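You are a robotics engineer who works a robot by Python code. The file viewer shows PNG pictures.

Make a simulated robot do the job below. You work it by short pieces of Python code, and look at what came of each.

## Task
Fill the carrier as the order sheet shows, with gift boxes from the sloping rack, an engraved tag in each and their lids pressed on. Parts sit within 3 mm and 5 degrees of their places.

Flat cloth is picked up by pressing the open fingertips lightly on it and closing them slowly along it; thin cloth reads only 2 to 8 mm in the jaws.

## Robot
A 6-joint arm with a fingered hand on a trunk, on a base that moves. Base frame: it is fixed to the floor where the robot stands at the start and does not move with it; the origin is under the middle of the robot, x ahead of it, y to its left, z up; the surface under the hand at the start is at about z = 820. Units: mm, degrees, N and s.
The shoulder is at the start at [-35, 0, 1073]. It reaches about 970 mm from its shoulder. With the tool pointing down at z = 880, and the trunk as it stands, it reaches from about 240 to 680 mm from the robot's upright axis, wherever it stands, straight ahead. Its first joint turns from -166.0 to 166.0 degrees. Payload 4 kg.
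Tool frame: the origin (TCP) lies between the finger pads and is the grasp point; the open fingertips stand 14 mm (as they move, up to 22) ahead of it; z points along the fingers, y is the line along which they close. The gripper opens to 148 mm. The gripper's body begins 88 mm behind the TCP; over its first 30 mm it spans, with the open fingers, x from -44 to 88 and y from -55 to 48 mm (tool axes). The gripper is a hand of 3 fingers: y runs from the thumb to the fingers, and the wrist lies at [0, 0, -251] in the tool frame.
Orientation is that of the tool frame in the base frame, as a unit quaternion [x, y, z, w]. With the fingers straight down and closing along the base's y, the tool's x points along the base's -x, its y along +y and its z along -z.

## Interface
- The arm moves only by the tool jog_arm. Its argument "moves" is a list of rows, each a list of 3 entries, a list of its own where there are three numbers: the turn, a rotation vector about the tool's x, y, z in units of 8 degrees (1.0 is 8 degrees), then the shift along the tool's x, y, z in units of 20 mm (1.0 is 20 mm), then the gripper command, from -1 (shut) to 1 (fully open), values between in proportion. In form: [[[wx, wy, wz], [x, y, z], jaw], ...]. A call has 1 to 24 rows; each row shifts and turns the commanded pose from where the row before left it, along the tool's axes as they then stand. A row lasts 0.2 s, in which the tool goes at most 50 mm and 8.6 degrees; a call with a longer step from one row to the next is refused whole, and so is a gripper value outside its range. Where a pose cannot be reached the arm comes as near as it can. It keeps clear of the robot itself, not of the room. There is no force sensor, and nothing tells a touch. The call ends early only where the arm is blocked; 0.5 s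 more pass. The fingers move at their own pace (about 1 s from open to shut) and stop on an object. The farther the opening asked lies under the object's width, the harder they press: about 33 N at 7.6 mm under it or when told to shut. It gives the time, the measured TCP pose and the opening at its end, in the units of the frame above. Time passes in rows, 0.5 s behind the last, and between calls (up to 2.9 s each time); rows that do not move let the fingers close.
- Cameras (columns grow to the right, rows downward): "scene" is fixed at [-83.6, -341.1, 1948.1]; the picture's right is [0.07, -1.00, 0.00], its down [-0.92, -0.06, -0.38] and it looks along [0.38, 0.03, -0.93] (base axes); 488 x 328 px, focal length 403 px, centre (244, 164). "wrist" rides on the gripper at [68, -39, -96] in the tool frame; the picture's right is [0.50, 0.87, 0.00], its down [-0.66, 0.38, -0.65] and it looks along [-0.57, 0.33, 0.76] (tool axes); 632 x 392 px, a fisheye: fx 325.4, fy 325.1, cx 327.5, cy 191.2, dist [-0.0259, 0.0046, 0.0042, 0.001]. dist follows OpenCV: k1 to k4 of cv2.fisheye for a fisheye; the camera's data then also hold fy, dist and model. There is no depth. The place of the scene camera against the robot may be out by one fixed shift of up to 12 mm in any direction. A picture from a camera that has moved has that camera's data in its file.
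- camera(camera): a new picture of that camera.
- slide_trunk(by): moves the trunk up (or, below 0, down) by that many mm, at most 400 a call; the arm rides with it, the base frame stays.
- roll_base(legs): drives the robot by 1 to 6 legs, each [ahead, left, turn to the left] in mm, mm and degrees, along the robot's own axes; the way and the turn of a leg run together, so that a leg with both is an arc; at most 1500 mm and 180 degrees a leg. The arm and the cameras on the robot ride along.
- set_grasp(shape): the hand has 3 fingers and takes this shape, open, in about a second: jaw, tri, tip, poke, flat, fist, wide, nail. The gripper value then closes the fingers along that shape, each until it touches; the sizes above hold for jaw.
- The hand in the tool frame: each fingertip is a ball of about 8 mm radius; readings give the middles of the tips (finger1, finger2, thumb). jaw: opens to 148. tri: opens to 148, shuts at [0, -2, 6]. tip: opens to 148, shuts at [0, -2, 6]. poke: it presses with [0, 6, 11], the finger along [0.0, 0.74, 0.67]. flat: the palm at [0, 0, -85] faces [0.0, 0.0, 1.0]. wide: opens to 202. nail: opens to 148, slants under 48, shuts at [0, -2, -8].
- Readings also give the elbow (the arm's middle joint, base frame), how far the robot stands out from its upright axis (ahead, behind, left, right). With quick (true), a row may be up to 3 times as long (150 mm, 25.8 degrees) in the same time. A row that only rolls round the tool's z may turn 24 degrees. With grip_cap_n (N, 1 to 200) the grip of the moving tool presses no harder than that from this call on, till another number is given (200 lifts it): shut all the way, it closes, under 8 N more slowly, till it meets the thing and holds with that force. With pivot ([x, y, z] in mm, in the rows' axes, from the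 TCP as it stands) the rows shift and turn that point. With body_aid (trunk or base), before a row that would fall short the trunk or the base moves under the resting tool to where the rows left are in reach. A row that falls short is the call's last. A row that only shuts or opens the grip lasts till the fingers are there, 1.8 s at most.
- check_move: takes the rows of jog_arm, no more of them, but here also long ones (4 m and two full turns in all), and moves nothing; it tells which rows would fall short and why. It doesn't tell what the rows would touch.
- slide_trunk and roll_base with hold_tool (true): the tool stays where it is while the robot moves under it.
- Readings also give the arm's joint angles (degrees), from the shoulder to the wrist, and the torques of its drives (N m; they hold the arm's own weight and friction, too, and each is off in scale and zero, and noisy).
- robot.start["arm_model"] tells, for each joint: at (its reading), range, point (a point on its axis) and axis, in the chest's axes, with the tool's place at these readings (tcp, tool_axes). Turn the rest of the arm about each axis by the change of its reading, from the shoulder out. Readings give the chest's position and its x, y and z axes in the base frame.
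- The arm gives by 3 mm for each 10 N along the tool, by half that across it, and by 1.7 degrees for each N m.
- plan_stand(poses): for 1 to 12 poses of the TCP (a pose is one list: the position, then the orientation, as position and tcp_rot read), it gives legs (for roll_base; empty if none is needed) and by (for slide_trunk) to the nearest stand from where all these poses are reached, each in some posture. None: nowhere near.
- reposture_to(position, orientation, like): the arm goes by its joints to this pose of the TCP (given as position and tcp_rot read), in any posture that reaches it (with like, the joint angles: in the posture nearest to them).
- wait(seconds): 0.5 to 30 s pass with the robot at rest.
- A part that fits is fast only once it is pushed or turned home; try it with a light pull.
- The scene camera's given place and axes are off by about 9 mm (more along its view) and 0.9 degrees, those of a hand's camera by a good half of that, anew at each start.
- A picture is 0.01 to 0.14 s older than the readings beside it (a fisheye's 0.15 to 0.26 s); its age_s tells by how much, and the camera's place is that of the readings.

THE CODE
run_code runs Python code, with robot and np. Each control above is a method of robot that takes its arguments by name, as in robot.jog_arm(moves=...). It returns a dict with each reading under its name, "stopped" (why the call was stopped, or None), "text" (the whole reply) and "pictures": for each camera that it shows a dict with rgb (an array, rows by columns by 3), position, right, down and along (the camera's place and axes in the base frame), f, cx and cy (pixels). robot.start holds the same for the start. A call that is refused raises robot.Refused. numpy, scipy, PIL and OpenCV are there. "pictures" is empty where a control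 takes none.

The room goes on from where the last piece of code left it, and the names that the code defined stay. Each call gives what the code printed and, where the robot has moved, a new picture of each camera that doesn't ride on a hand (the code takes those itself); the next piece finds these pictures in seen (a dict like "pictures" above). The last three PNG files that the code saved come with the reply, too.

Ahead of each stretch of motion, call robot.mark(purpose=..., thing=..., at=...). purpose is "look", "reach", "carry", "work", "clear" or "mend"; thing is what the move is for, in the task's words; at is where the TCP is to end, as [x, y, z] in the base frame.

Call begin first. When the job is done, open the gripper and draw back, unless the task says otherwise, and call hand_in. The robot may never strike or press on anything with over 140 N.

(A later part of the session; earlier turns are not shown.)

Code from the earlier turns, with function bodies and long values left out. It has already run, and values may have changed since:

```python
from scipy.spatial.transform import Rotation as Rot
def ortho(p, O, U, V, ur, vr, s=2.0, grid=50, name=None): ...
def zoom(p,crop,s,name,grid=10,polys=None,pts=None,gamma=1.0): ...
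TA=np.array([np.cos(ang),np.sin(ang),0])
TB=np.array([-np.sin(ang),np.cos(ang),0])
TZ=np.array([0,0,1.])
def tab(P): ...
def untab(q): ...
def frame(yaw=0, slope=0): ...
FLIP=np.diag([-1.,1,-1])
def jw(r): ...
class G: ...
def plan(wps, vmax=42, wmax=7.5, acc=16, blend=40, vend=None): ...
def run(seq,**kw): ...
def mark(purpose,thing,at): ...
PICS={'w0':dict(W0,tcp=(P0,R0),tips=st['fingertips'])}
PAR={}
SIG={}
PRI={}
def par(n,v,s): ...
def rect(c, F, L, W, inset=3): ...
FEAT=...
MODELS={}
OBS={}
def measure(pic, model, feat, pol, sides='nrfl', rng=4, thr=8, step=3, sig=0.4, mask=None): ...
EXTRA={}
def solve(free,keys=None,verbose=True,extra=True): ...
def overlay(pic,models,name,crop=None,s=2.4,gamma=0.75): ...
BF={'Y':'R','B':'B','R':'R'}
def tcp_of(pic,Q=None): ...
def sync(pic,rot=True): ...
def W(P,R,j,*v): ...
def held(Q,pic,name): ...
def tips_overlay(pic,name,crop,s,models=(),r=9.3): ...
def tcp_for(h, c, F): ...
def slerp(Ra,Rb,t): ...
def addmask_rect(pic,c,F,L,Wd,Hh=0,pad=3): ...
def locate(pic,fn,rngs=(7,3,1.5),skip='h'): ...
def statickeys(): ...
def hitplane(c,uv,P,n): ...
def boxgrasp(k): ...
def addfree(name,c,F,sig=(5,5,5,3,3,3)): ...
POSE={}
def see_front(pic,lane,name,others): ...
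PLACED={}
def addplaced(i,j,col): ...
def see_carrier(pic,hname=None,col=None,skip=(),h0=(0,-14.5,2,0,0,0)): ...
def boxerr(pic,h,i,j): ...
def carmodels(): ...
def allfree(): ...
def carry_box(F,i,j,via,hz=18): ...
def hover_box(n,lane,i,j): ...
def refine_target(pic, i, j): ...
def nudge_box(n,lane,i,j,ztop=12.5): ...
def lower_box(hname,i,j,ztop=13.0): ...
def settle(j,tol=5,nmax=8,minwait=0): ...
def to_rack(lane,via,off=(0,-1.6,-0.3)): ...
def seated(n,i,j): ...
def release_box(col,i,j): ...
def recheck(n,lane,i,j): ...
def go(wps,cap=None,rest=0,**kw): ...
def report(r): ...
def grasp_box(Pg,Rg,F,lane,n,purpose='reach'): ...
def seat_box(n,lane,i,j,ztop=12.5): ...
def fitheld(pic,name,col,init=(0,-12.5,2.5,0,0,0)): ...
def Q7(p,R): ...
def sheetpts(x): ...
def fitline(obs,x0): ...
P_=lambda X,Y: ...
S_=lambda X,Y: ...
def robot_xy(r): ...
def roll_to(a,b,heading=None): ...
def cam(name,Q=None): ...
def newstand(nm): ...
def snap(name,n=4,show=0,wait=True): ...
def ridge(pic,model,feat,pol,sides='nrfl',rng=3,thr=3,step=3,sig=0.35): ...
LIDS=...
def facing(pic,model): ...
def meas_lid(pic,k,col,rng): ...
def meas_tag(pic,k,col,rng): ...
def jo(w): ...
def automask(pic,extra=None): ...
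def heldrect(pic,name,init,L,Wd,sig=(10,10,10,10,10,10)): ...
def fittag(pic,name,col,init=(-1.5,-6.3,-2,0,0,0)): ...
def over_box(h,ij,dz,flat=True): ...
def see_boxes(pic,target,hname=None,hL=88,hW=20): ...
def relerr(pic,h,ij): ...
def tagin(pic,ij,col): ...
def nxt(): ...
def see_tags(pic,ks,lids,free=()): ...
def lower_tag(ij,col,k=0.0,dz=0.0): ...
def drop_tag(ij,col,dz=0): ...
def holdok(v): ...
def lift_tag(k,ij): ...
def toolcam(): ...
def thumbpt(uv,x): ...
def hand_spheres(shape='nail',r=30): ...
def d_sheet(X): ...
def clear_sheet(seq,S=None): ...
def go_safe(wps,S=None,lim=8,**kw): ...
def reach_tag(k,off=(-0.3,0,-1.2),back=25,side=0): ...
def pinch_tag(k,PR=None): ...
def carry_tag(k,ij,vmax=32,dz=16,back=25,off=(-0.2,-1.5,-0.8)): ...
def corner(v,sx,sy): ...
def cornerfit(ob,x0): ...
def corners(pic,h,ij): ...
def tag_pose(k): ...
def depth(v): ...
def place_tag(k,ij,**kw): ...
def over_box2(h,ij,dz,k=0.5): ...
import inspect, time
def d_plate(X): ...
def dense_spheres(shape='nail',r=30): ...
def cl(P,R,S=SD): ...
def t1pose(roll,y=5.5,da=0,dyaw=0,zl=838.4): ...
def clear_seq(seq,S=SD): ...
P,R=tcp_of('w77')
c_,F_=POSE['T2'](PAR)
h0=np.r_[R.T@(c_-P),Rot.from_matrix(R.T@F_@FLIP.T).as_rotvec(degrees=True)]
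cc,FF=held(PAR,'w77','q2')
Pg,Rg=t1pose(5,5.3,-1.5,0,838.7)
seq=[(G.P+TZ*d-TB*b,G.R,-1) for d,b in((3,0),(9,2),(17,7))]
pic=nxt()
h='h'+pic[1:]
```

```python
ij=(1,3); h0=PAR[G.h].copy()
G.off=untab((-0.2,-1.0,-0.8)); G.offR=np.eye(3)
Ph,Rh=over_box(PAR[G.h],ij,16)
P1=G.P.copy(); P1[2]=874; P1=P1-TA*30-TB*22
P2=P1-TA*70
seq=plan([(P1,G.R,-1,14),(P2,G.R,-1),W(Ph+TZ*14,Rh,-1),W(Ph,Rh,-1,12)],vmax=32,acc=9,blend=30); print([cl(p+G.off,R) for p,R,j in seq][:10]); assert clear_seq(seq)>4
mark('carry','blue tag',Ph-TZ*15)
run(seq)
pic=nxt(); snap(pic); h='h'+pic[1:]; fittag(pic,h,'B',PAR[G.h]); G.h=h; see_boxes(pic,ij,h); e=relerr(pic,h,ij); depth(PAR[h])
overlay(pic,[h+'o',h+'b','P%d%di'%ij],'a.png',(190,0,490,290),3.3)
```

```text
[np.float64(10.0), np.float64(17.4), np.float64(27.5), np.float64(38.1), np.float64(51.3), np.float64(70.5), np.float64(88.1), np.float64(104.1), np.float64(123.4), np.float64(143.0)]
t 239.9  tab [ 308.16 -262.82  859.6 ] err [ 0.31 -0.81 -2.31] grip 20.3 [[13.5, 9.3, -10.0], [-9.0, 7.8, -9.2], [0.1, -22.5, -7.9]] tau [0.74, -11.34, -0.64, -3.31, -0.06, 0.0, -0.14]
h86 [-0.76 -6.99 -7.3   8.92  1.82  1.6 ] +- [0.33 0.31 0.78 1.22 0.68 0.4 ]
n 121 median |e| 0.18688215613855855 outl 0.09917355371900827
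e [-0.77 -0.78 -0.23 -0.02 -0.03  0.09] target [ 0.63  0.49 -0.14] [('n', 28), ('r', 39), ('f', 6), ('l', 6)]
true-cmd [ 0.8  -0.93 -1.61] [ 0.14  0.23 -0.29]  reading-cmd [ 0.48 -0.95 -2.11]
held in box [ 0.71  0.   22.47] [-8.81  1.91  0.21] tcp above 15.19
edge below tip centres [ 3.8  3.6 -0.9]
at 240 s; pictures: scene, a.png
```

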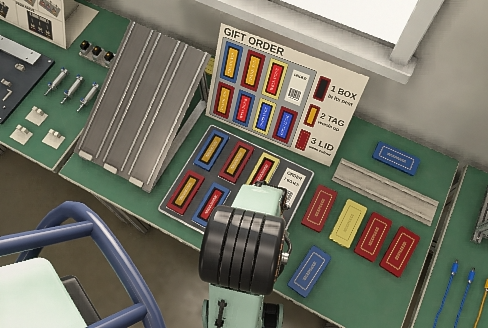

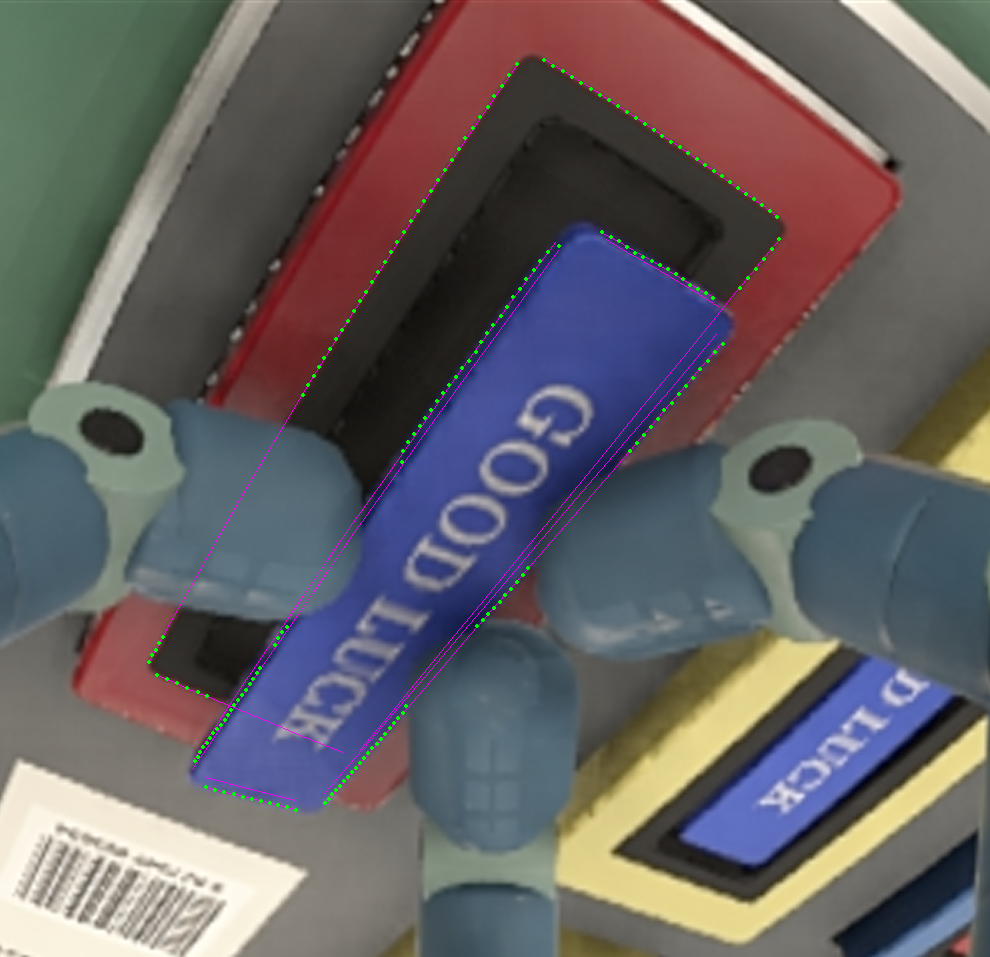

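```python
ok=lower_tag((1,3),'B',0.25,-0.2); print(ok)
if ok:
    ok=drop_tag((1,3),'B'); print(ok)
    if ok: G.tags.remove('T1')
```

```text
t 241.4  tab [ 308.4  -264.13  847.2 ] err [ 1.15 -2.4  -1.5 ] grip 20.3 [[13.5, 9.3, -10.0], [-9.0, 7.8, -9.2], [0.1, -22.5, -7.9]] tau [0.29, -11.95, -0.59, -2.26, -0.1, -0.08, -0.13]
h87 [-1.1  -6.49 -6.68 10.09  1.37  1.89] +- [0.35 0.37 0.87 1.23 0.76 0.47]
n 119 median |e| 0.16637799215088225 outl 0.12605042016806722
e [-0.34 -0.88  0.17  0.1  -0.16  0.04] target [ 0.61  0.49 -0.12] [('n', 31), ('r', 46), ('f', 5), ('l', 23)]
true-cmd [ 0.19 -0.7  -1.02] [ 0.07 -0.02 -0.03]  reading-cmd [ 0.98 -2.26 -1.4 ]
held in box [-0.27  0.75  9.02] [-7.93  0.54 -0.1 ] tcp above 2.57
True
t 242.8  tab [ 308.27 -264.08  847.4 ] err [ 1.02 -2.35 -1.3 ] grip 46.7 [[26.2, 15.2, -7.6], [-26.1, 14.5, -7.9], [-0.2, -29.8, -7.3]] tau [0.61, -11.62, -0.45, -2.46, -0.11, -0.07, -0.15]
e [-0.36 -0.89  0.2   0.1  -0.17  0.04] target [ 0.61  0.48 -0.11] [('n', 31), ('r', 52), ('f', 21), ('l', 53)]
true-cmd [ 0.18 -0.72 -0.99] [ 0.07 -0.02 -0.04]  reading-cmd [ 0.93 -2.39 -1.4 ]
I13 [ 0.4  -0.21 -2.11 -0.24 -0.13  0.72] +- [0.34 0.34 0.89 1.59 0.8  0.36]
n 154 median |e| 0.08900055726770299 outl 0.0
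True
at 243 s; pictures: scene, a.png
```

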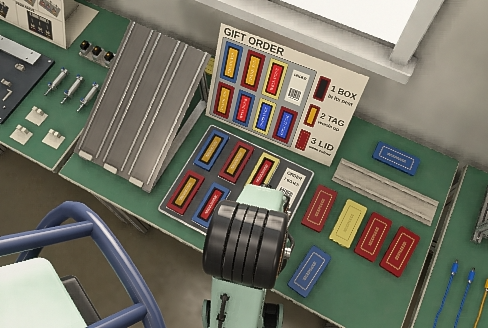

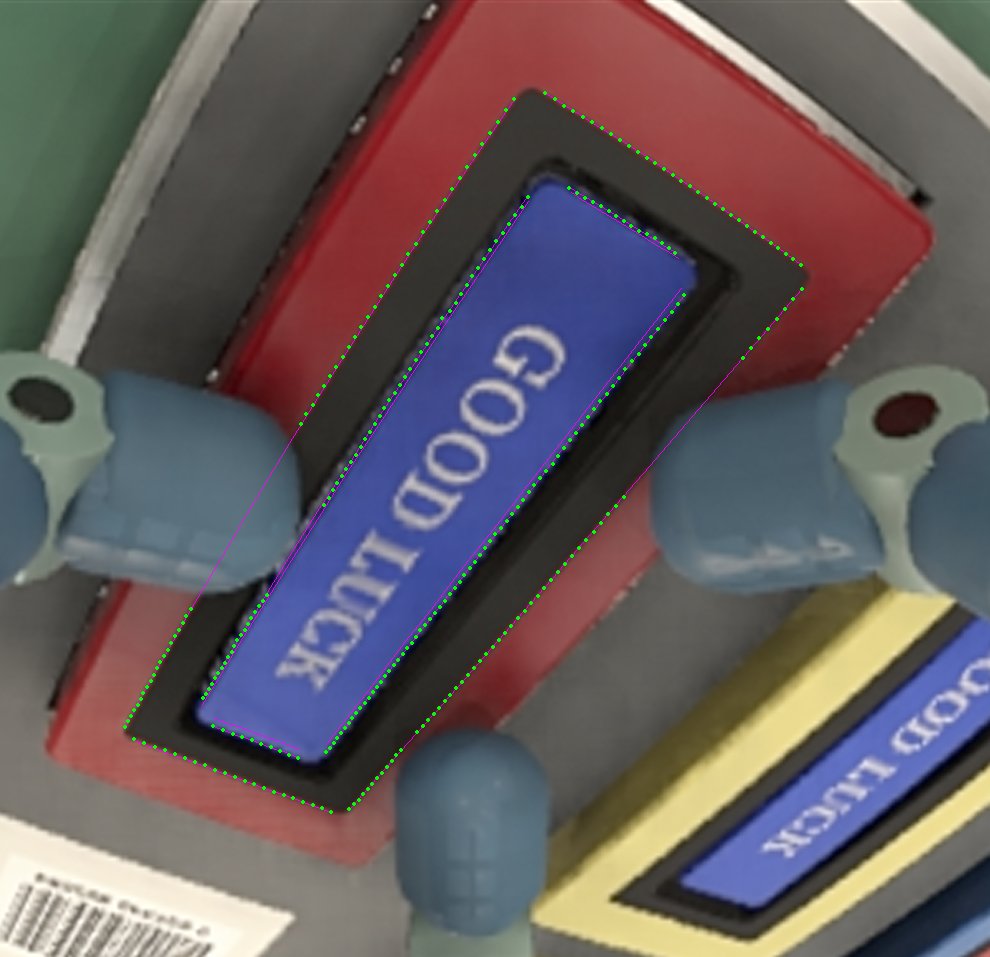

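```python
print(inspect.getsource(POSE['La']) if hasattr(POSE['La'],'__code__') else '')
def lid_grip(k,y0=13.0,z=836.5):
    c,F=POSE[k](PAR); P=c+F[:,1]*y0; P[2]=z; return P,F@FLIP
mark('clear','blue tag',G.P+TZ*42)
P0=G.P.copy()
go([(P0+TZ*14,G.R,jo(44),12),(P0+TZ*42+TA*6-TB*5,G.R,jo(44),20)],blend=8)
G.last=robot.set_grasp(shape='jaw'); G.j=1.0; print(G.last['fingertips'])
G.off=untab((0,-0.5,-1.2)); G.offR=np.eye(3)
Pg,Rg=lid_grip('La'); mark('reach','red lid',Pg)
go([W(Pg+TZ*48,Rg,jw(56)),W(Pg+TZ*22,Rg,jw(56),14)],blend=22,cap=15)
pic=nxt(); snap(pic,show=0); print(G.last['fingertips'])
overlay(pic,['Lag','Lao','Lbg','Lbo','P13i'],'a.png',None,2.2)
```

```text
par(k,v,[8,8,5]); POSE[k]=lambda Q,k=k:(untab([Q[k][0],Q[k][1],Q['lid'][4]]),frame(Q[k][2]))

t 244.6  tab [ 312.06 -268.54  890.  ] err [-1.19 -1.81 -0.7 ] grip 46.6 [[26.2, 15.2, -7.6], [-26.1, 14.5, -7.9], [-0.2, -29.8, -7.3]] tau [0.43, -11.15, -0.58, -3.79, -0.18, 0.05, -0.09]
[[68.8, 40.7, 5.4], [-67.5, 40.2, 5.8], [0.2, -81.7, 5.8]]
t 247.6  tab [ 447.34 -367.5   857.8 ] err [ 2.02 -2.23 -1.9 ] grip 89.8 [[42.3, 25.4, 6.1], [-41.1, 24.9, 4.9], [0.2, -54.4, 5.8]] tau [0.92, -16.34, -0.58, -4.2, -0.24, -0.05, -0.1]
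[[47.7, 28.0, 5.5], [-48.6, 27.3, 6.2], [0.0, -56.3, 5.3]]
at 248 s; pictures: scene, a.png
```

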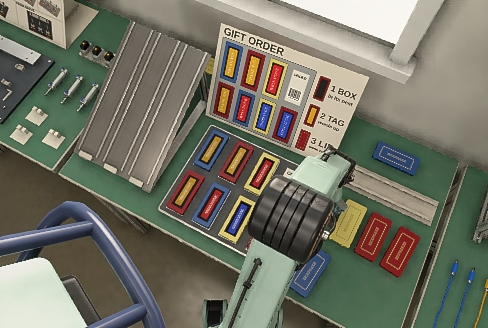

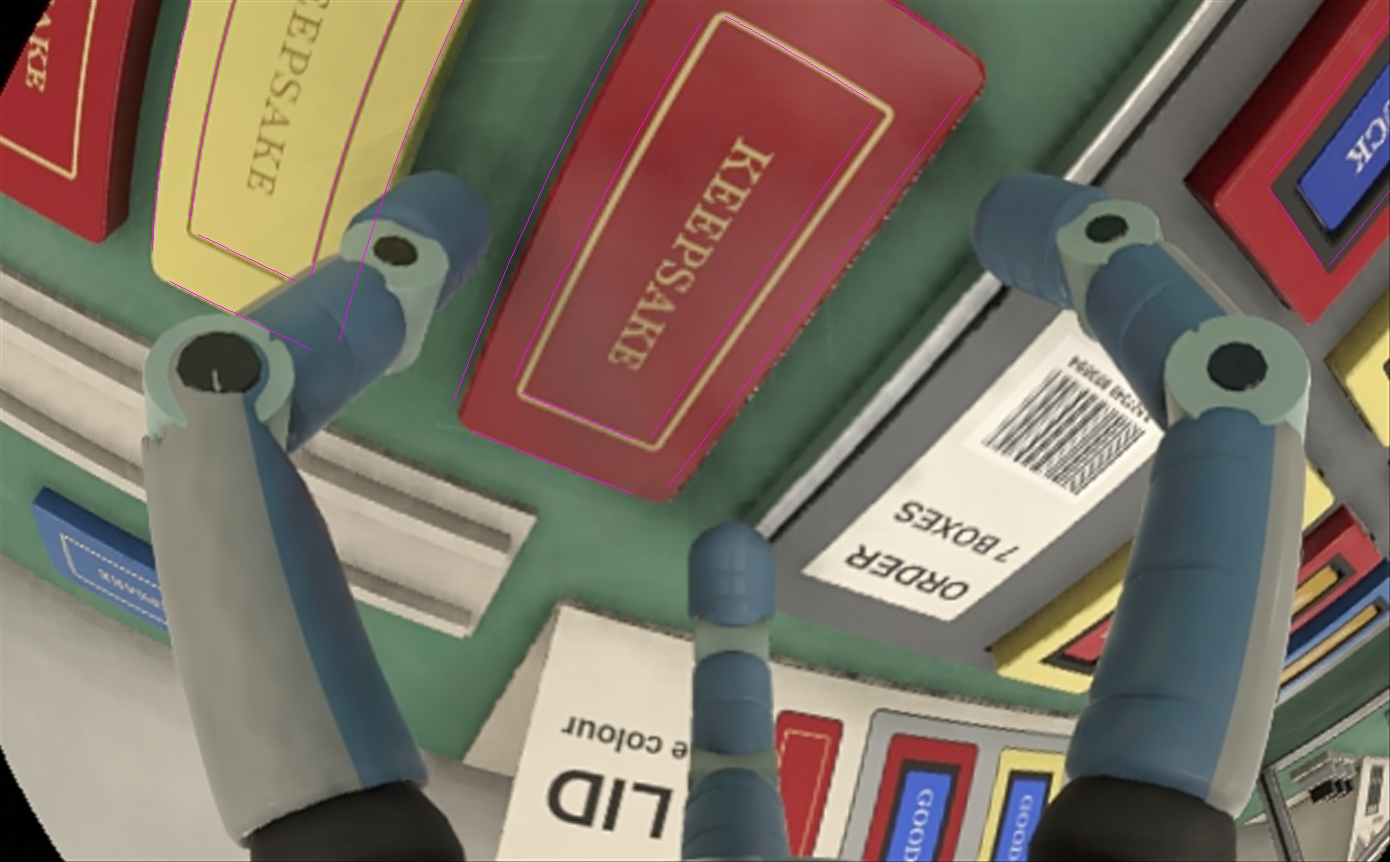

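```python
print(FEAT.keys()); print([k for k in OBS if k[1][0]=='L' and OBS[k]])
G.pLa=pic
for rng in(10,4,2):
    for k in('La','Lb'): meas_lid(pic,k,LIDS[k][1],rng)
    measure(pic,'P13i','R',-1,rng=rng/2+1,thr=10); measure(pic,'P02i','R',-1,rng=rng/2+1,thr=10)
    solve(['e_'+pic,'La','Lb'],[k for k in OBS if k[0]==pic or k[1] in('Lbg',)],extra=False,verbose=rng<3)
sync(pic)
overlay(pic,['Lag','Lao','Lbg','Lbo','Lcg','Lco','P13i'],'a.png',(0,0,480,240),3)
zoom(PICS[pic],(0,0,240,150),6,'b.png',0,gamma=0.7)
```

```text
dict_keys(['max', 'chroma', 'lum', 'min', 'red', 'blue', 'yel', 'R', 'B', 'G', 'br', 'gold'])
[('w39', 'Lag'), ('w39', 'Lbg'), ('w39', 'Lcg'), ('w39', 'Ldg'), ('w39', 'Leg'), ('w39', 'Lfg'), ('s5', 'Lag'), ('s5', 'Lbg'), ('s5', 'Lcg'), ('s5', 'Ldg'), ('s5', 'Leg'), ('s5', 'Lfg'), ('w9', 'Lag'), ('w9', 'Lfg'), ('w10', 'Lag'), ('w37', 'Lbg'), ('w37', 'Leg'), ('w37', 'Lfg'), ('w38', 'Lbg'), ('w38', 'Leg'), ('w38', 'Lfg'), ('w40', 'Lfg'), ('w41', 'Lfg'), ('w42', 'Lfg'), ('w49', 'Lfg'), ('w56', 'Lfg'), ('w62', 'Lfg'), ('w69', 'Lfg'), ('w77', 'Lfg'), ('w83', 'Lfg'), ('w83', 'Lag')]
e_w89 [-0.41 -0.31 -1.39 -0.06 -0.01  0.05] +- [0.14 0.22 0.08 0.05 0.04 0.04]
La [ 444.51 -377.32   -1.09] +- [0.1  0.11 0.1 ]
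Lb [ 438.02 -466.76   -3.5 ] +- [0.09 0.08 0.13]
n 471 median |e| 0.054039223535328626 outl 0.0
true-cmd [ 0.71  0.17 -0.96] [ 0.06  0.18 -0.24]  reading-cmd [ 2.35 -1.98 -1.7 ]
at 248 s; pictures: a.png, b.png
```

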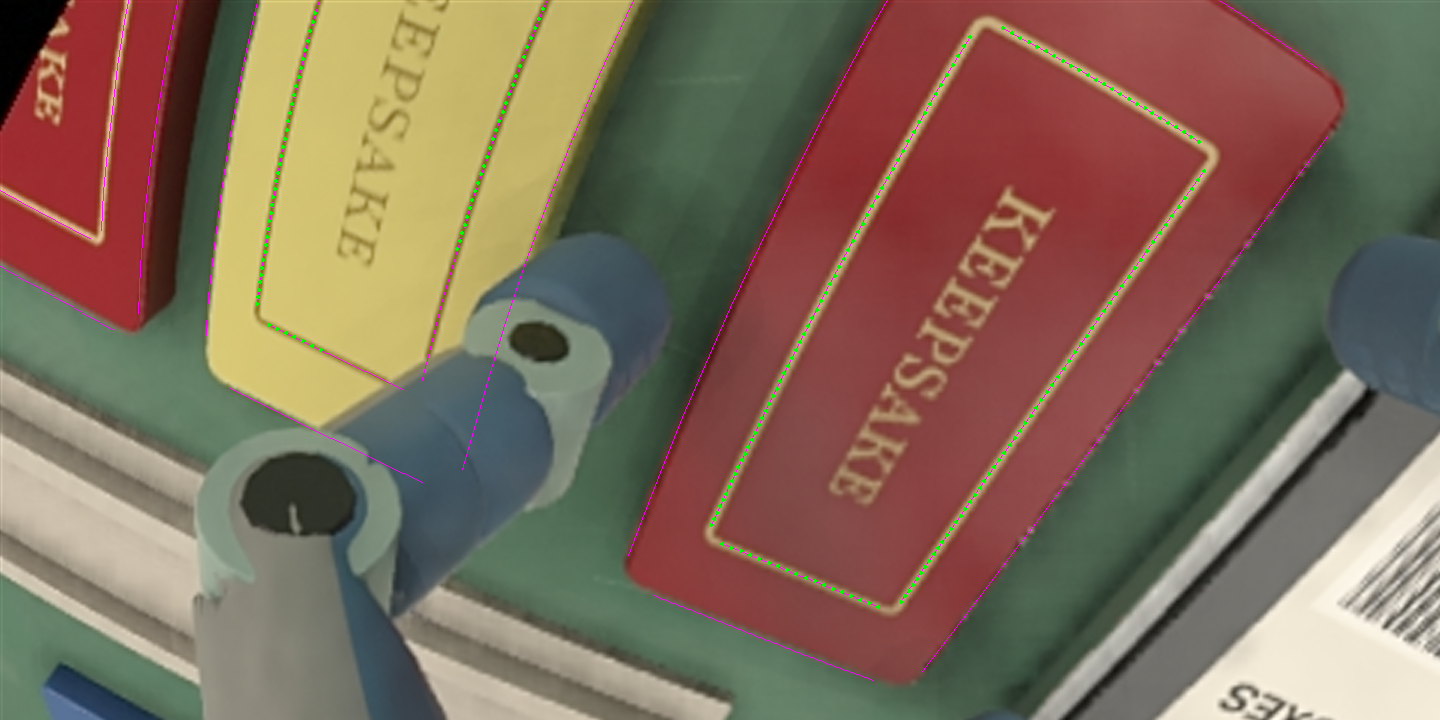

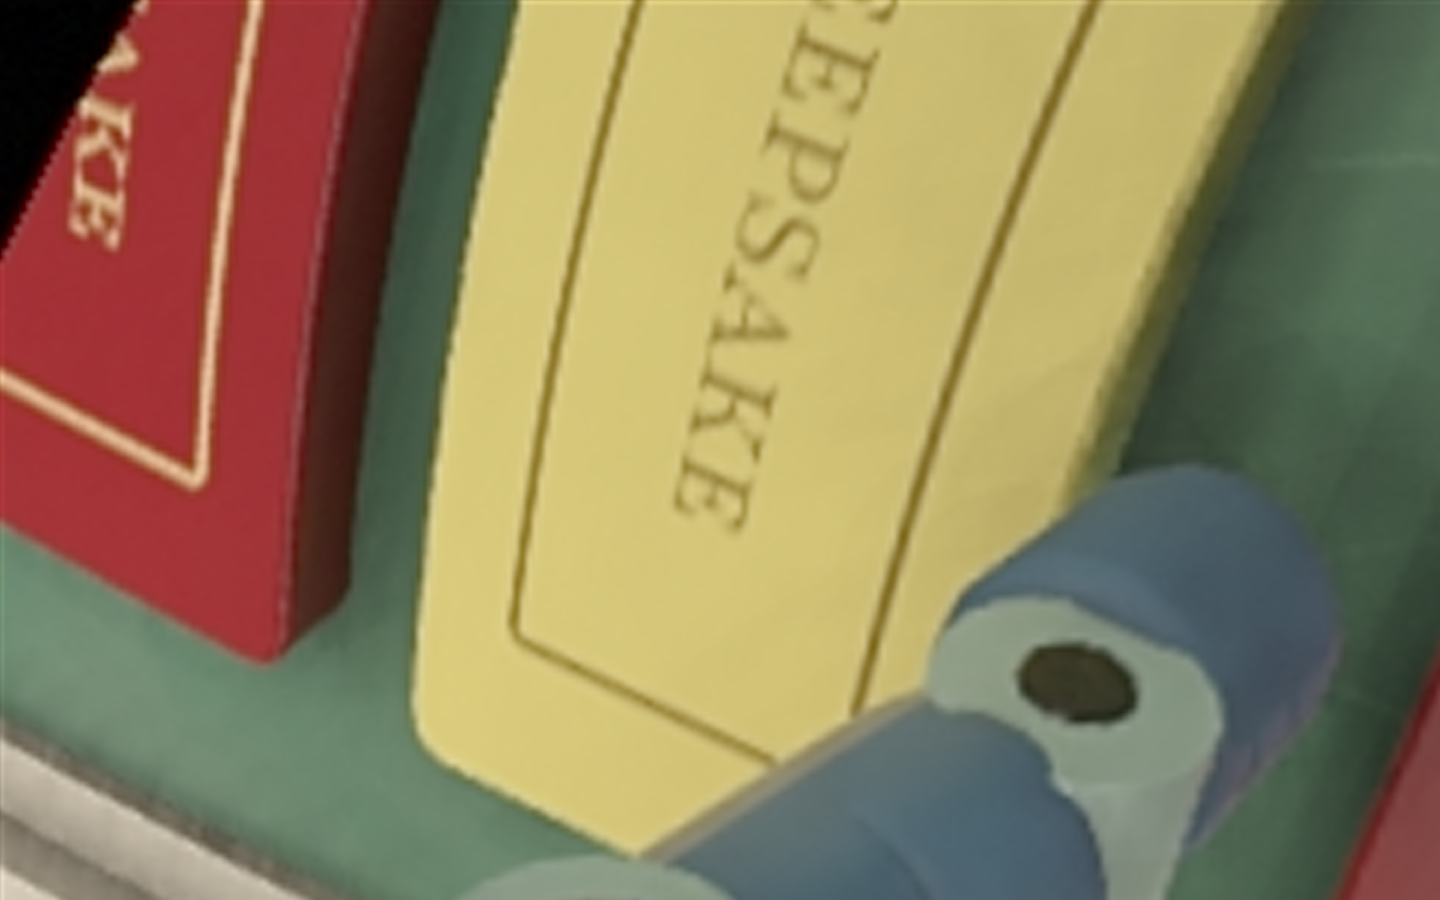

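```python
for rng in(3,2):
    meas_lid(pic,'Lc','R',rng)
    solve(['Lc'],[k for k in OBS if k[1]=='Lcg'],extra=False,verbose=rng<3)
for rng in(3,1.5):
    measure(pic,'Lao','red',1,'nrfl',rng=rng,thr=6); measure(pic,'Lbo','R',1,'rf',rng=rng,thr=6)
    old=SIG['lid'].copy(); SIG['lid']=np.array([3,3,.001,.001,.001]); PRI['lid']=PAR['lid'].copy()
    solve(['lid'],[(pic,'Lao'),(pic,'Lbo')],extra=False,verbose=rng<2); SIG['lid']=old
for k,s,e,sg in G.res: print(k,s,len(e),np.median(e).round(2))
c=cam(pic); cc,F=POSE['Lc'](PAR)
im=ortho(c,cc+F[:,1]*PAR['lid'][1]/2,F[:,0],-TZ,(-10,75),(-6,18),s=14,grid=5,name='a.png')
prof=im[:,14*15:14*60].astype(float).mean(1); 
for i in range(0,len(prof),7): print(round(-6+i/14,1),prof[i].round(0))
```

```text
Lc [ 433.38 -542.13   -4.69] +- [0.09 0.08 0.16]
n 137 median |e| 0.11203704546252823 outl 0.0
lid [131.58  58.67  95.25  35.66 831.  ] +- [0.14 0.13 0.   0.   0.  ]
n 224 median |e| 0.5456864046428369 outl 0.10714285714285714
('w89', 'Lao') n 12 0.17
('w89', 'Lao') r 69 0.6
('w89', 'Lao') f 26 -1.3
('w89', 'Lao') l 74 -0.14
('w89', 'Lbo') r 43 -0.68
-6.0 [131.  25.  27.]
-5.5 [131.  25.  27.]
-5.0 [131.  25.  27.]
-4.5 [131.  25.  27.]
-4.0 [131.  25.  27.]
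-3.5 [131.  25.  27.]
-3.0 [131.  25.  27.]
-2.5 [131.  25.  27.]
-2.0 [130.  25.  28.]
-1.5 [129.  25.  28.]
-1.0 [125.  25.  27.]
-0.5 [119.  24.  26.]
0.0 [115.  27.  29.]
0.5 [116.  36.  37.]
1.0 [108.  36.  36.]
1.5 [87. 24. 24.]
2.0 [66. 13. 11.]
2.5 [54.  9.  7.]
3.0 [49. 12.  8.]
3.5 [45. 14. 10.]
4.0 [43. 15. 10.]
4.5 [41. 15. 10.]
5.0 [39. 14. 10.]
5.5 [37. 14.  9.]
6.0 [36. 13.  9.]
6.5 [35. 12.  8.]
7.0 [34. 12.  8.]
7.5 [33. 11.  7.]
8.0 [33. 10.  7.]
8.5 [32. 10.  6.]
9.0 [31.  9.  6.]
9.5 [30.  9.  6.]
10.0 [28.  9.  5.]
10.5 [26.  8.  4.]
11.0 [23.  9.  4.]
11.5 [23. 14.  8.]
12.0 [28. 25. 17.]
12.5 [34. 37. 27.]
13.0 [36. 44. 33.]
13.5 [35. 46. 34.]
14.0 [33. 46. 33.]
14.5 [32. 47. 33.]
15.0 [32. 48. 34.]
15.5 [33. 49. 35.]
16.0 [33. 49. 35.]
16.5 [33. 50. 35.]
17.0 [33. 50. 35.]
17.5 [34. 51. 36.]
at 248 s; pictures: a.png
```

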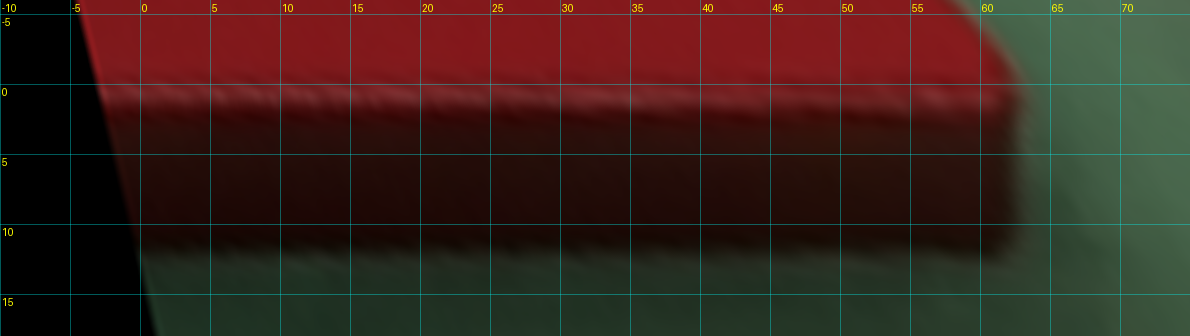

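```python
PAR['lid'][:2]=[131.0,58.6]
def heldlid(pic,name,init,sig=(10,10,3,5,3,10)):
    par(name,init,sig)
    MODELS[name+'g']=lambda Q:rect(*held(Q,pic,name),*Q['lid'][2:4],3)
    MODELS[name+'o']=lambda Q:rect(*held(Q,pic,name),*Q['lid'][0:2],4)
def fitlid(pic,name,col,init,rngs=(8,3,1.5)):
    heldlid(pic,name,init)
    for rng in rngs:
        meas_lid(pic,name,col,rng); solve([name],[(pic,name+'g')],extra=False,verbose=rng<2)
    print([(s,len(q)) for s,q,_ in OBS[(pic,name+'g')]])
def in_tool(pic,c,F):
    P,R=tcp_of(pic); return np.r_[R.T@(c-P),Rot.from_matrix(R.T@F@FLIP.T).as_rotvec(degrees=True)]
Pg,Rg=lid_grip('La',13.3,835.3)
seq=plan([W(Pg+TZ*12,Rg,jw(56)),W(Pg,Rg,jw(56),5)],vmax=9,acc=6,blend=3); seq+=[seq[-1],(seq[-1][0],seq[-1][1],jw(36))]
run(seq,grip_cap_n=15)
pic=nxt(); snap(pic); h='h'+pic[1:]; fitlid(pic,h,'R',in_tool(pic,*POSE['La'](PAR))); G.h=h
print('grip',G.last['grip_width'],G.last['fingertips'])
overlay(pic,[h+'g',h+'o'],'a.png',(100,0,560,330),2.8)
```

```text
t 250.3  tab [ 444.14 -364.64  836.4 ] err [ 0.09 -0.44  0.14] grip 71.8 [[31.9, 22.5, 5.6], [-31.3, 21.5, 5.3], [-0.5, -48.1, 6.5]] tau [1.28, -16.32, -0.62, -3.8, -0.07, -0.03, -0.15]
h90 [ -1.63 -12.55   4.06  -1.11  -0.07   0.42] +- [0.09 0.07 0.26 0.49 0.23 0.1 ]
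n 180 median |e| 0.02108630914410654 outl 0.0
[('n', 29), ('r', 67), ('f', 20), ('l', 64)]
grip 68.0 [[25.5, 21.2, 3.5], [-25.6, 20.5, 3.9], [-0.5, -48.1, 6.5]]
at 251 s; pictures: scene, a.png
```

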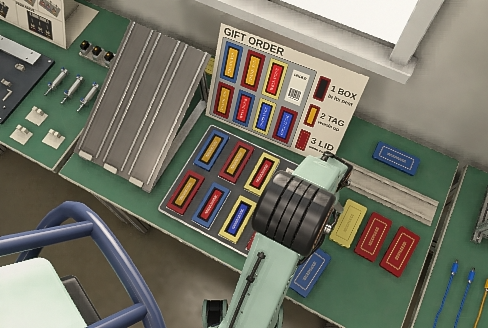

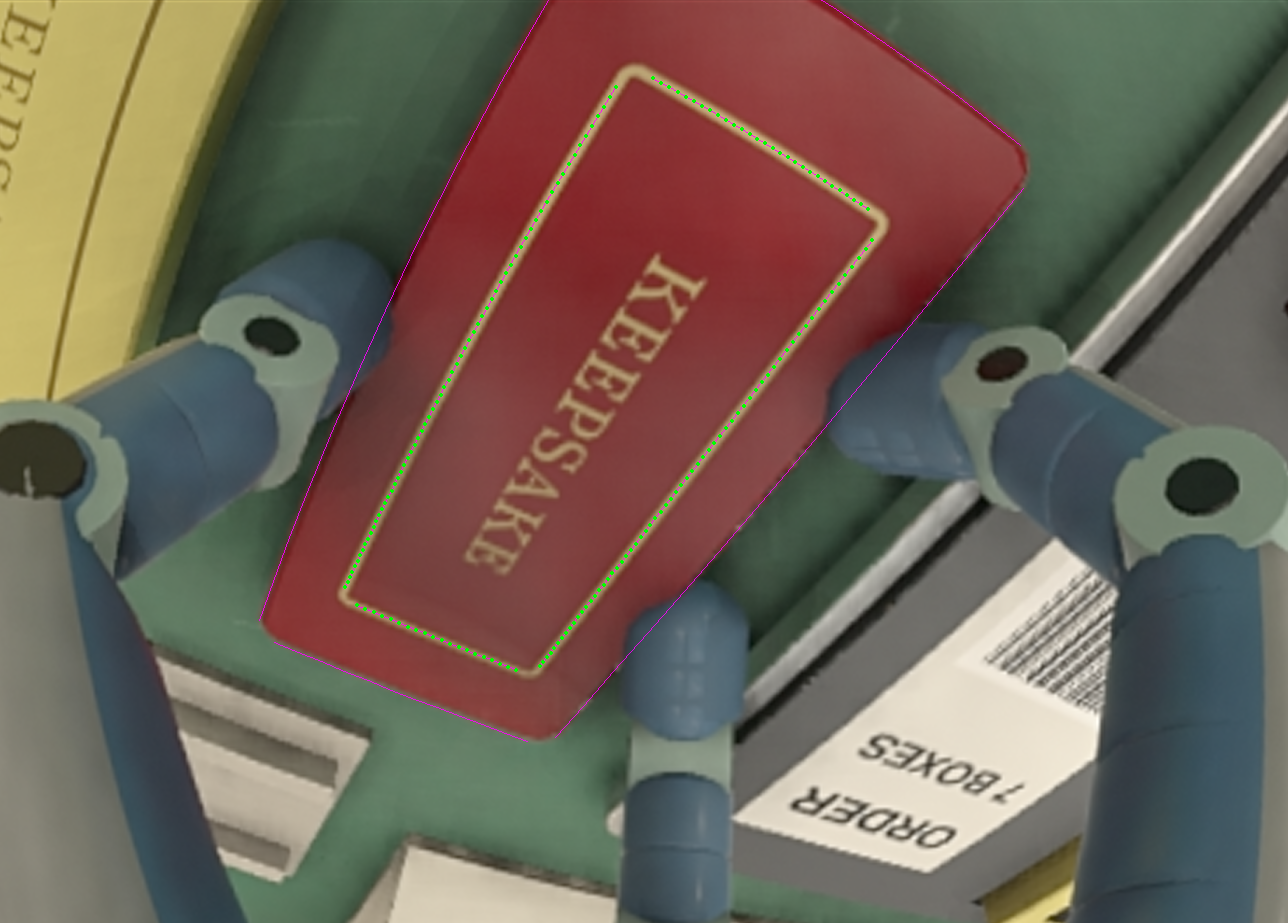

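```python
mark('carry','red lid',POSE['P13'](PAR)[0]+TZ*6)
run([(G.P+TZ*d,G.R,G.j) for d in(3,9,18,26)])
pic=nxt(); snap(pic); h='h'+pic[1:]; fitlid(pic,h,'R',PAR[G.h]); G.h=h
print('grip',G.last['grip_width'],G.last['fingertips'])
overlay(pic,[h+'g',h+'o'],'a.png',(100,0,560,330),2.8)
```

```text
t 252.2  tab [ 444.3  -365.01  861.5 ] err [ 0.25 -0.81 -0.76] grip 65.9 [[21.0, 19.5, 3.3], [-20.5, 20.0, 3.4], [-0.3, -49.3, 6.6]] tau [1.15, -15.99, -0.65, -3.95, -0.16, 0.02, -0.13]
h91 [ -1.68 -13.43   3.99  -1.14  -0.02   0.31] +- [0.09 0.06 0.25 0.49 0.23 0.09]
n 181 median |e| 0.023113835920823732 outl 0.0
[('n', 30), ('r', 67), ('f', 20), ('l', 64)]
grip 65.8 [[22.0, 19.9, 3.5], [-20.5, 20.0, 3.4], [-0.3, -49.3, 6.6]]
at 253 s; pictures: scene, a.png
```

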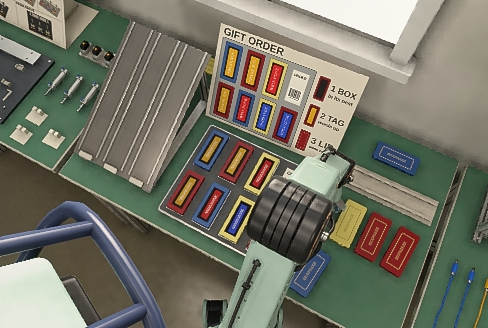

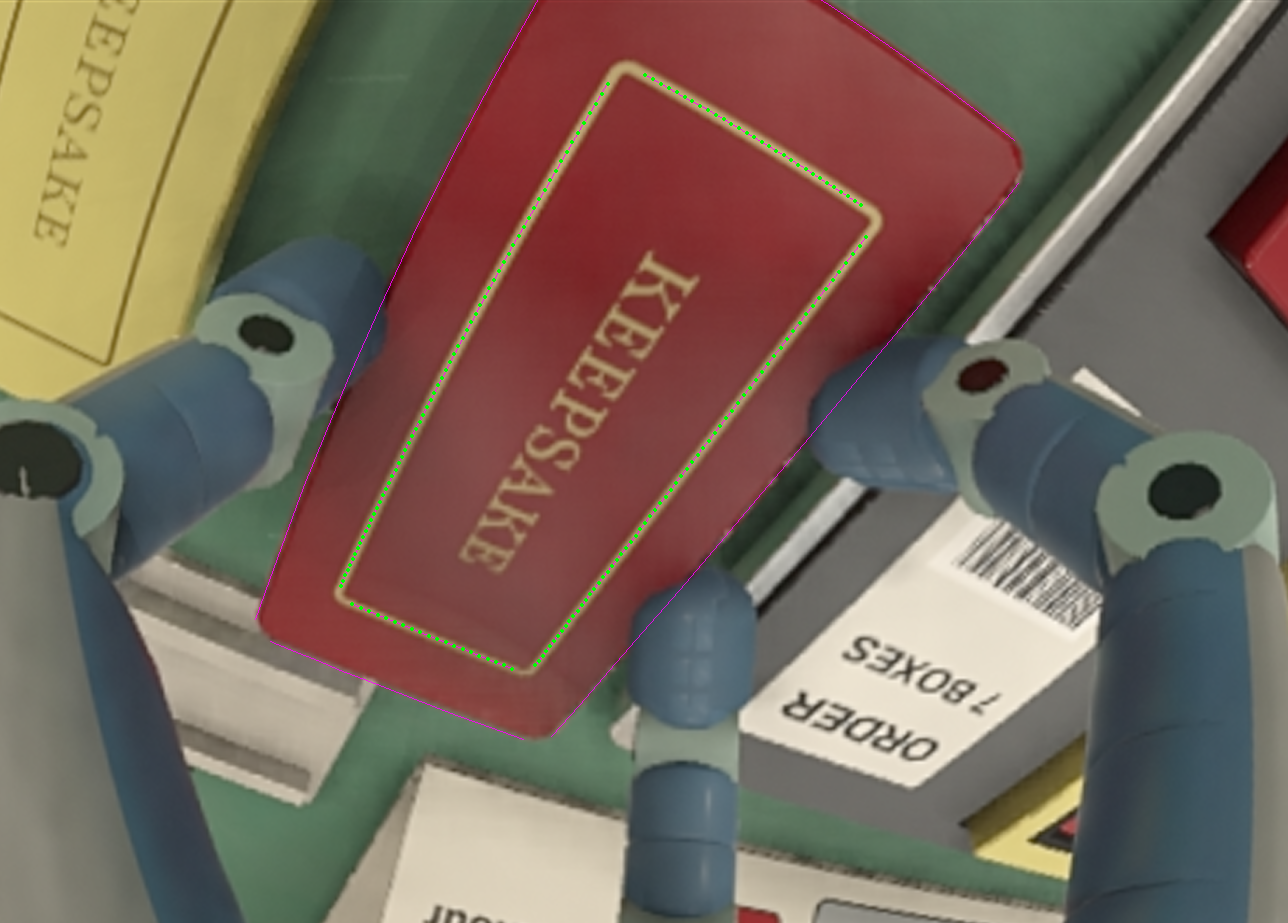

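```python
LH=11.4
G.loose=['La','Lb','Lc','Ld','Le','Lf']; G.loose.remove('La')
def lid_over(h,ij,top):
    # TCP pose that puts the held lid level and centred, its top 'top' mm over the box's top
    c,F=POSE['P%d%d'%ij](PAR); return tcp_for(np.array(h,float),c+TZ*top,F)
def see_all(pic,target,hname=None,free=(),rngs=(7,3,1.5)):
    automask(pic)
    if hname: addmask_rect(pic,*held(PAR,pic,hname),132,60,12,3)
    cam(pic); old=SIG['e_'+pic].copy(); SIG['e_'+pic]=old*2.5
    ks=[k for k in PLACED if k not in G.lidded]; ds=['D%d%d'%k for k in G.lidded if 'D%d%d'%k in PAR]
    for rng in rngs:
        for k in ks: measure(pic,'P%d%di'%k,BF[PLACED[k]],-1,rng=rng,thr=10)
        for d in ds: meas_lid(pic,d,PLACED[(int(d[1]),int(d[2]))],rng)
        solve(['e_'+pic]+list(free),[k for k in OBS if k[0]==pic and ((k[1][0]=='P' and k[1].endswith('i')) or k[1][0]=='D')],extra=False,verbose=False)
    SIG['e_'+pic]=old; print('e',PAR['e_'+pic],{k[1]:''.join('%s%d'%(s,len(q)) for s,q,_ in OBS[k]) for k in OBS if k[0]==pic and OBS[k]},'med',np.median(np.abs(np.concatenate([a[2] for a in G.res]))).round(2)); sync(pic)
def boxo(ij,dz=0): 
    MODELS['P%d%dt'%ij]=lambda Q:rect(*POSE['P%d%d'%ij](Q),126.8,54,4); return 'P%d%dt'%ij
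ij=(1,3); G.off=untab((0.2,-0.7,-1.0)); G.offR=np.eye(3)
Ph,Rh=lid_over(PAR[G.h],ij,LH+6)
P1=G.P.copy(); P1[2]=880
go([(P1,G.R,G.j,16),W(Ph+TZ*13,Rh,G.j),W(Ph,Rh,G.j,10)],vmax=32,acc=9,blend=20)
pic=nxt(); snap(pic); h='h'+pic[1:]; fitlid(pic,h,'R',PAR[G.h],(3,1.5)); G.h=h; see_all(pic,ij,h); relerr(pic,h,ij)
print('grip',G.last['grip_width'],G.last['fingertips'])
overlay(pic,[h+'g',h+'o',boxo(ij),'P13i','P12i','P02i','P11i'],'a.png',None,2.2)
```

```text
t 255.2  tab [ 306.26 -257.21  865.5 ] err [-0.88 -1.52 -1.74] grip 65.5 [[21.1, 20.5, 2.8], [-20.0, 20.5, 2.6], [0.4, -48.0, 5.7]] tau [-0.1, -11.18, -0.6, -3.45, -0.18, -0.06, -0.11]
h92 [ -1.75 -13.23   3.87  -1.75  -0.17   0.33] +- [0.09 0.07 0.26 0.49 0.24 0.09]
n 172 median |e| 0.01881879590047043 outl 0.0
[('n', 30), ('r', 67), ('f', 20), ('l', 55)]
e [-0.17 -2.37  0.17 -0.11 -0.11  0.11] {'h92g': 'n30r67f20l55', 'P02i': 'r20f10l4', 'P12i': 'r30f13l33', 'P11i': 'r12f7', 'P00i': 'r24f5l17', 'P01i': 'n8r18f3l25', 'P10i': 'n4r3l8'} med 0.12
true-cmd [ 0.19  0.28 -0.83] [-0.03  0.2   0.3 ]  reading-cmd [-0.78 -1.26 -1.74]
held in box [ 0.09  1.18 17.7 ] [0.57 0.06 0.28] tcp above 21.3
grip 65.5 [[20.5, 19.4, 3.4], [-20.0, 20.5, 2.6], [0.1, -48.8, 5.9]]
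at 256 s; pictures: scene, a.png
```

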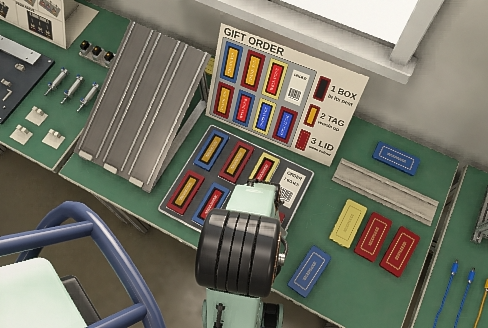

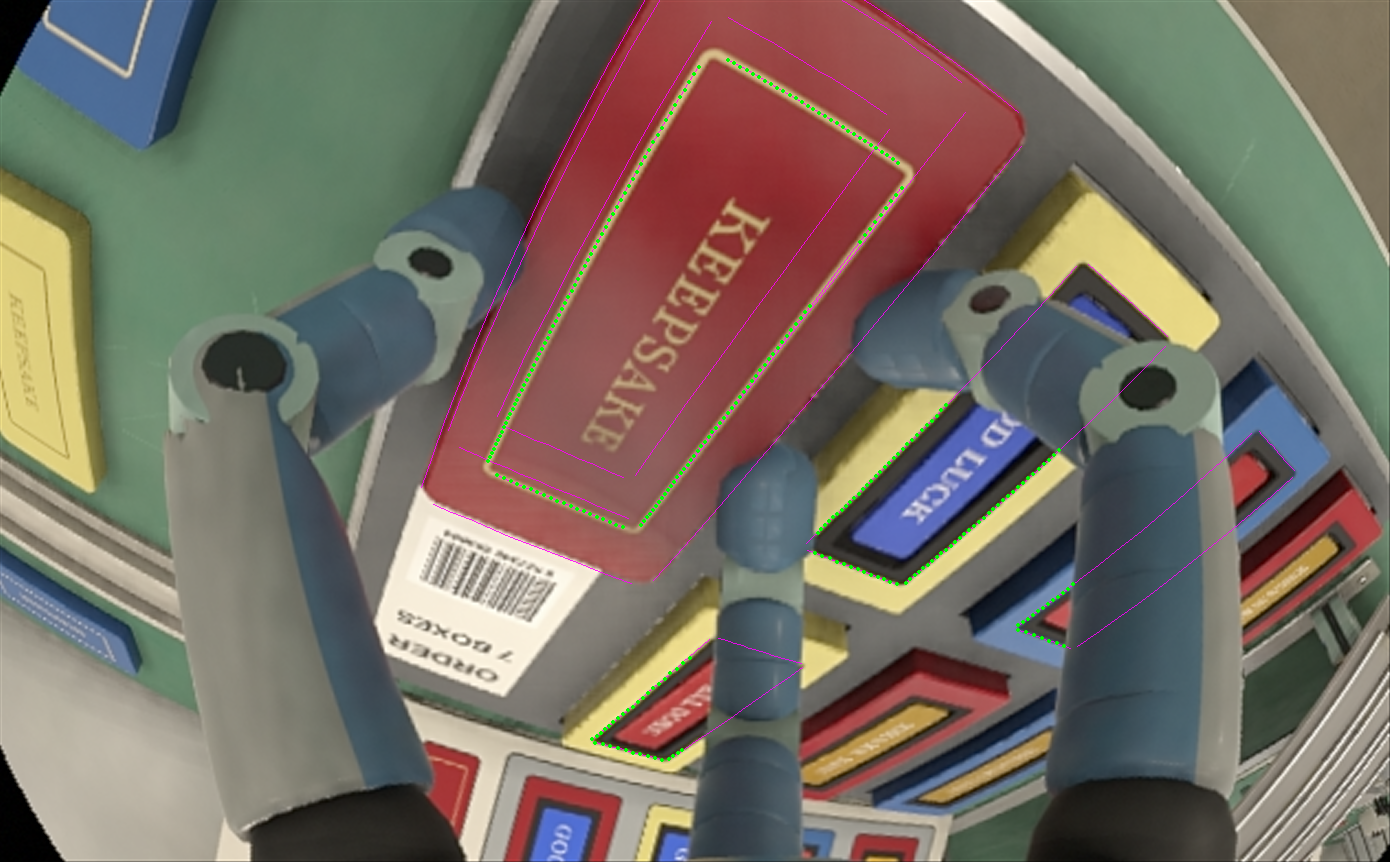

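```python
print([m for m in MODELS if m[0] not in 'hfqIT' ]); print(EXTRA.keys())
c=cam('w89'); ortho(c,untab([0,0,833.6]),-TB,-TA,(220,340),(-560,-370),s=5,grid=20,name='a.png')
zoom(PICS['w88'],(0,0,632,392),2.2,'b.png',0,gamma=0.8)
print([(n,PICS[n].get('stand'),tab(PICS[n]['tcp'][0]).round(0)) for n in PICS if n[0]=='w' and 'tcp' in PICS[n]])
```

```text
['Y1i', 'Y1o', 'Y2i', 'Y2o', 'B1i', 'B1o', 'B2i', 'B2o', 'R1i', 'R1o', 'R2i', 'R2o', 'R3i', 'R3o', 'N00', 'N01', 'N02', 'N10', 'N11', 'N12', 'N13', 'F00', 'F01', 'F02', 'F10', 'F11', 'F12', 'F13', 'P02i', 'P12i', 'P00i', 'm00i', 'P11i', 'P01i', 'P10i', 'P13i', 'Lag', 'Lao', 'Lbg', 'Lbo', 'Lcg', 'Lco', 'Ldg', 'Ldo', 'Leg', 'Leo', 'Lfg', 'Lfo', 'P13t']
dict_keys(['tips'])
[('w0', None, array([ 335.,   86., 1140.])), ('w1', None, array([289., 131., 985.])), ('w2', None, array([325., 135., 919.])), ('w3', None, array([335., 138., 896.])), ('w4', None, array([320., 135., 932.])), ('w5', None, array([ 462., -174.,  867.])), ('w6', None, array([ 463., -174.,  847.])), ('w7', None, array([325., 135., 919.])), ('w8', None, array([336., 138., 897.])), ('w9', None, array([ 312., -169.,  863.])), ('w10', None, array([ 311., -173.,  848.])), ('w11', None, array([328., 226., 919.])), ('w12', None, array([338., 226., 898.])), ('w13', None, array([469.,  -4., 866.])), ('w14', None, array([468.,  -3., 848.])), ('w15', None, array([327., 226., 919.])), ('w16', None, array([327., 226., 919.])), ('w17', None, array([327., 226., 920.])), ('w18', None, array([337., 227., 897.])), ('w19', None, array([313., -87., 866.])), ('w20', None, array([313., -86., 849.])), ('w21', None, array([311., -87., 847.])), ('w22', None, array([475.,  -3., 873.])), ('w23', None, array([476.,  -3., 851.])), ('w24', None, array([467.,  -5., 856.])), ('w25', None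, array([465.,  -4., 848.])), ('w26', None, array([328., 315., 920.])), ('w27', None, array([340., 317., 899.])), ('w28', None, array([467., -91., 866.])), ('w29', None, array([466., -90., 848.])), ('w30', None, array([466., -90., 848.])), ('w31', None, array([330., 316., 920.])), ('w32', None, array([339., 317., 898.])), ('w33', None, array([315.,  -1., 863.])), ('w34', None, array([316.,   2., 848.])), ('w35', None, array([330., 317., 919.])), ('w36', None, array([341., 316., 897.])), ('w37', None, array([ 310., -259.,  866.])), ('w38', None, array([ 308., -257.,  848.])), ('w39', 'st2', array([ 329., -588.,  938.])), ('w40', 'st2', array([ 577., -649.,  869.])), ('w41', 'st2', array([ 574., -649.,  835.])), ('w42', 'st2', array([ 574., -651.,  832.])), ('w43', 'st2', array([ 574., -650.,  832.])), ('w44', 'st2', array([ 573., -651.,  858.])), ('w45', 'st2', array([ 462., -181.,  857.])), ('w46', 'st2', array([ 461., -180.,  847.])), ('w47', 'st2', array([ 461., -180.,  847.])), ('w49', 'st2', array([ 575., -605.,  847.])), ('w50', 'st2', array([ 573., -608.,  832.])), ('w51', 'st2', array([ 572., -609.,  848.])), ('w52', 'st2', array([ 572., -609.,  848.])), ('w53', 'st2', array([317., -90., 861.])), ('w54', 'st2', array([317., -89., 847.])), ('w55', 'st2', array([317., -89., 847.])), ('w56', 'st2', array([ 577., -565.,  848.])), ('w57', 'st2', array([ 576., -564.,  832.])), ('w58', 'st2', array([ 575., -565.,  847.])), ('w59', 'st2', array([464.,  -8., 862.])), ('w60', 'st2', array([463.,  -7., 847.])), ('w61', 'st2', array([463.,  -7., 847.])), ('w62', 'st2', array([ 576., -522.,  849.])), ('w63', 'st2', array([ 576., -522.,  832.])), ('w64', 'st2', array([ 578., -523.,  849.])), ('w65', 'st2', array([463., -95., 860.])), ('w66', 'st2', array([ 467., -100.,  859.])),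 ('w67', 'st2', array([466., -99., 848.])), ('w68', 'st2', array([ 467., -101.,  863.])), ('w69', 'st2', array([ 580., -480.,  847.])), ('w70', 'st2', array([ 577., -482.,  832.])), ('w71', 'st2', array([ 578., -481.,  848.])), ('w72', 'st2', array([312.,  -8., 860.])), ('w73', 'st2', array([311.,  -6., 847.])), ('w74', 'st2', array([311.,  -6., 847.])), ('w75', 'st2', array([311.,  -6., 847.])), ('w76', 'st2', array([313., -13., 846.])), ('w77', 'st2', array([ 580., -439.,  846.])), ('w78', 'st2', array([ 580., -438.,  830.])), ('w79', 'st2', array([ 579., -438.,  847.])), ('w80', 'st2', array([ 307., -175.,  860.])), ('w81', 'st2', array([ 307., -178.,  846.])), ('w82', 'st2', array([ 307., -178.,  846.])), ('w83', 'st2', array([ 580., -396.,  845.])), ('w84', 'st2', array([ 579., -391.,  828.])), ('w85', 'st2', array([ 580., -397.,  847.])), ('w86', 'st2', array([ 308., -263.,  860.])), ('w87', 'st2', array([ 308., -264.,  847.])), ('w88', 'st2', array([ 308., -264.,  847.])), ('w89', 'st2', array([ 448., -367.,  858.])), ('w90', 'st2', array([ 444., -365.,  836.])), ('w91', 'st2', array([ 444., -364.,  860.])), ('w92', 'st2', array([ 306., -257.,  866.]))]
at 256 s; pictures: a.png, b.png
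```

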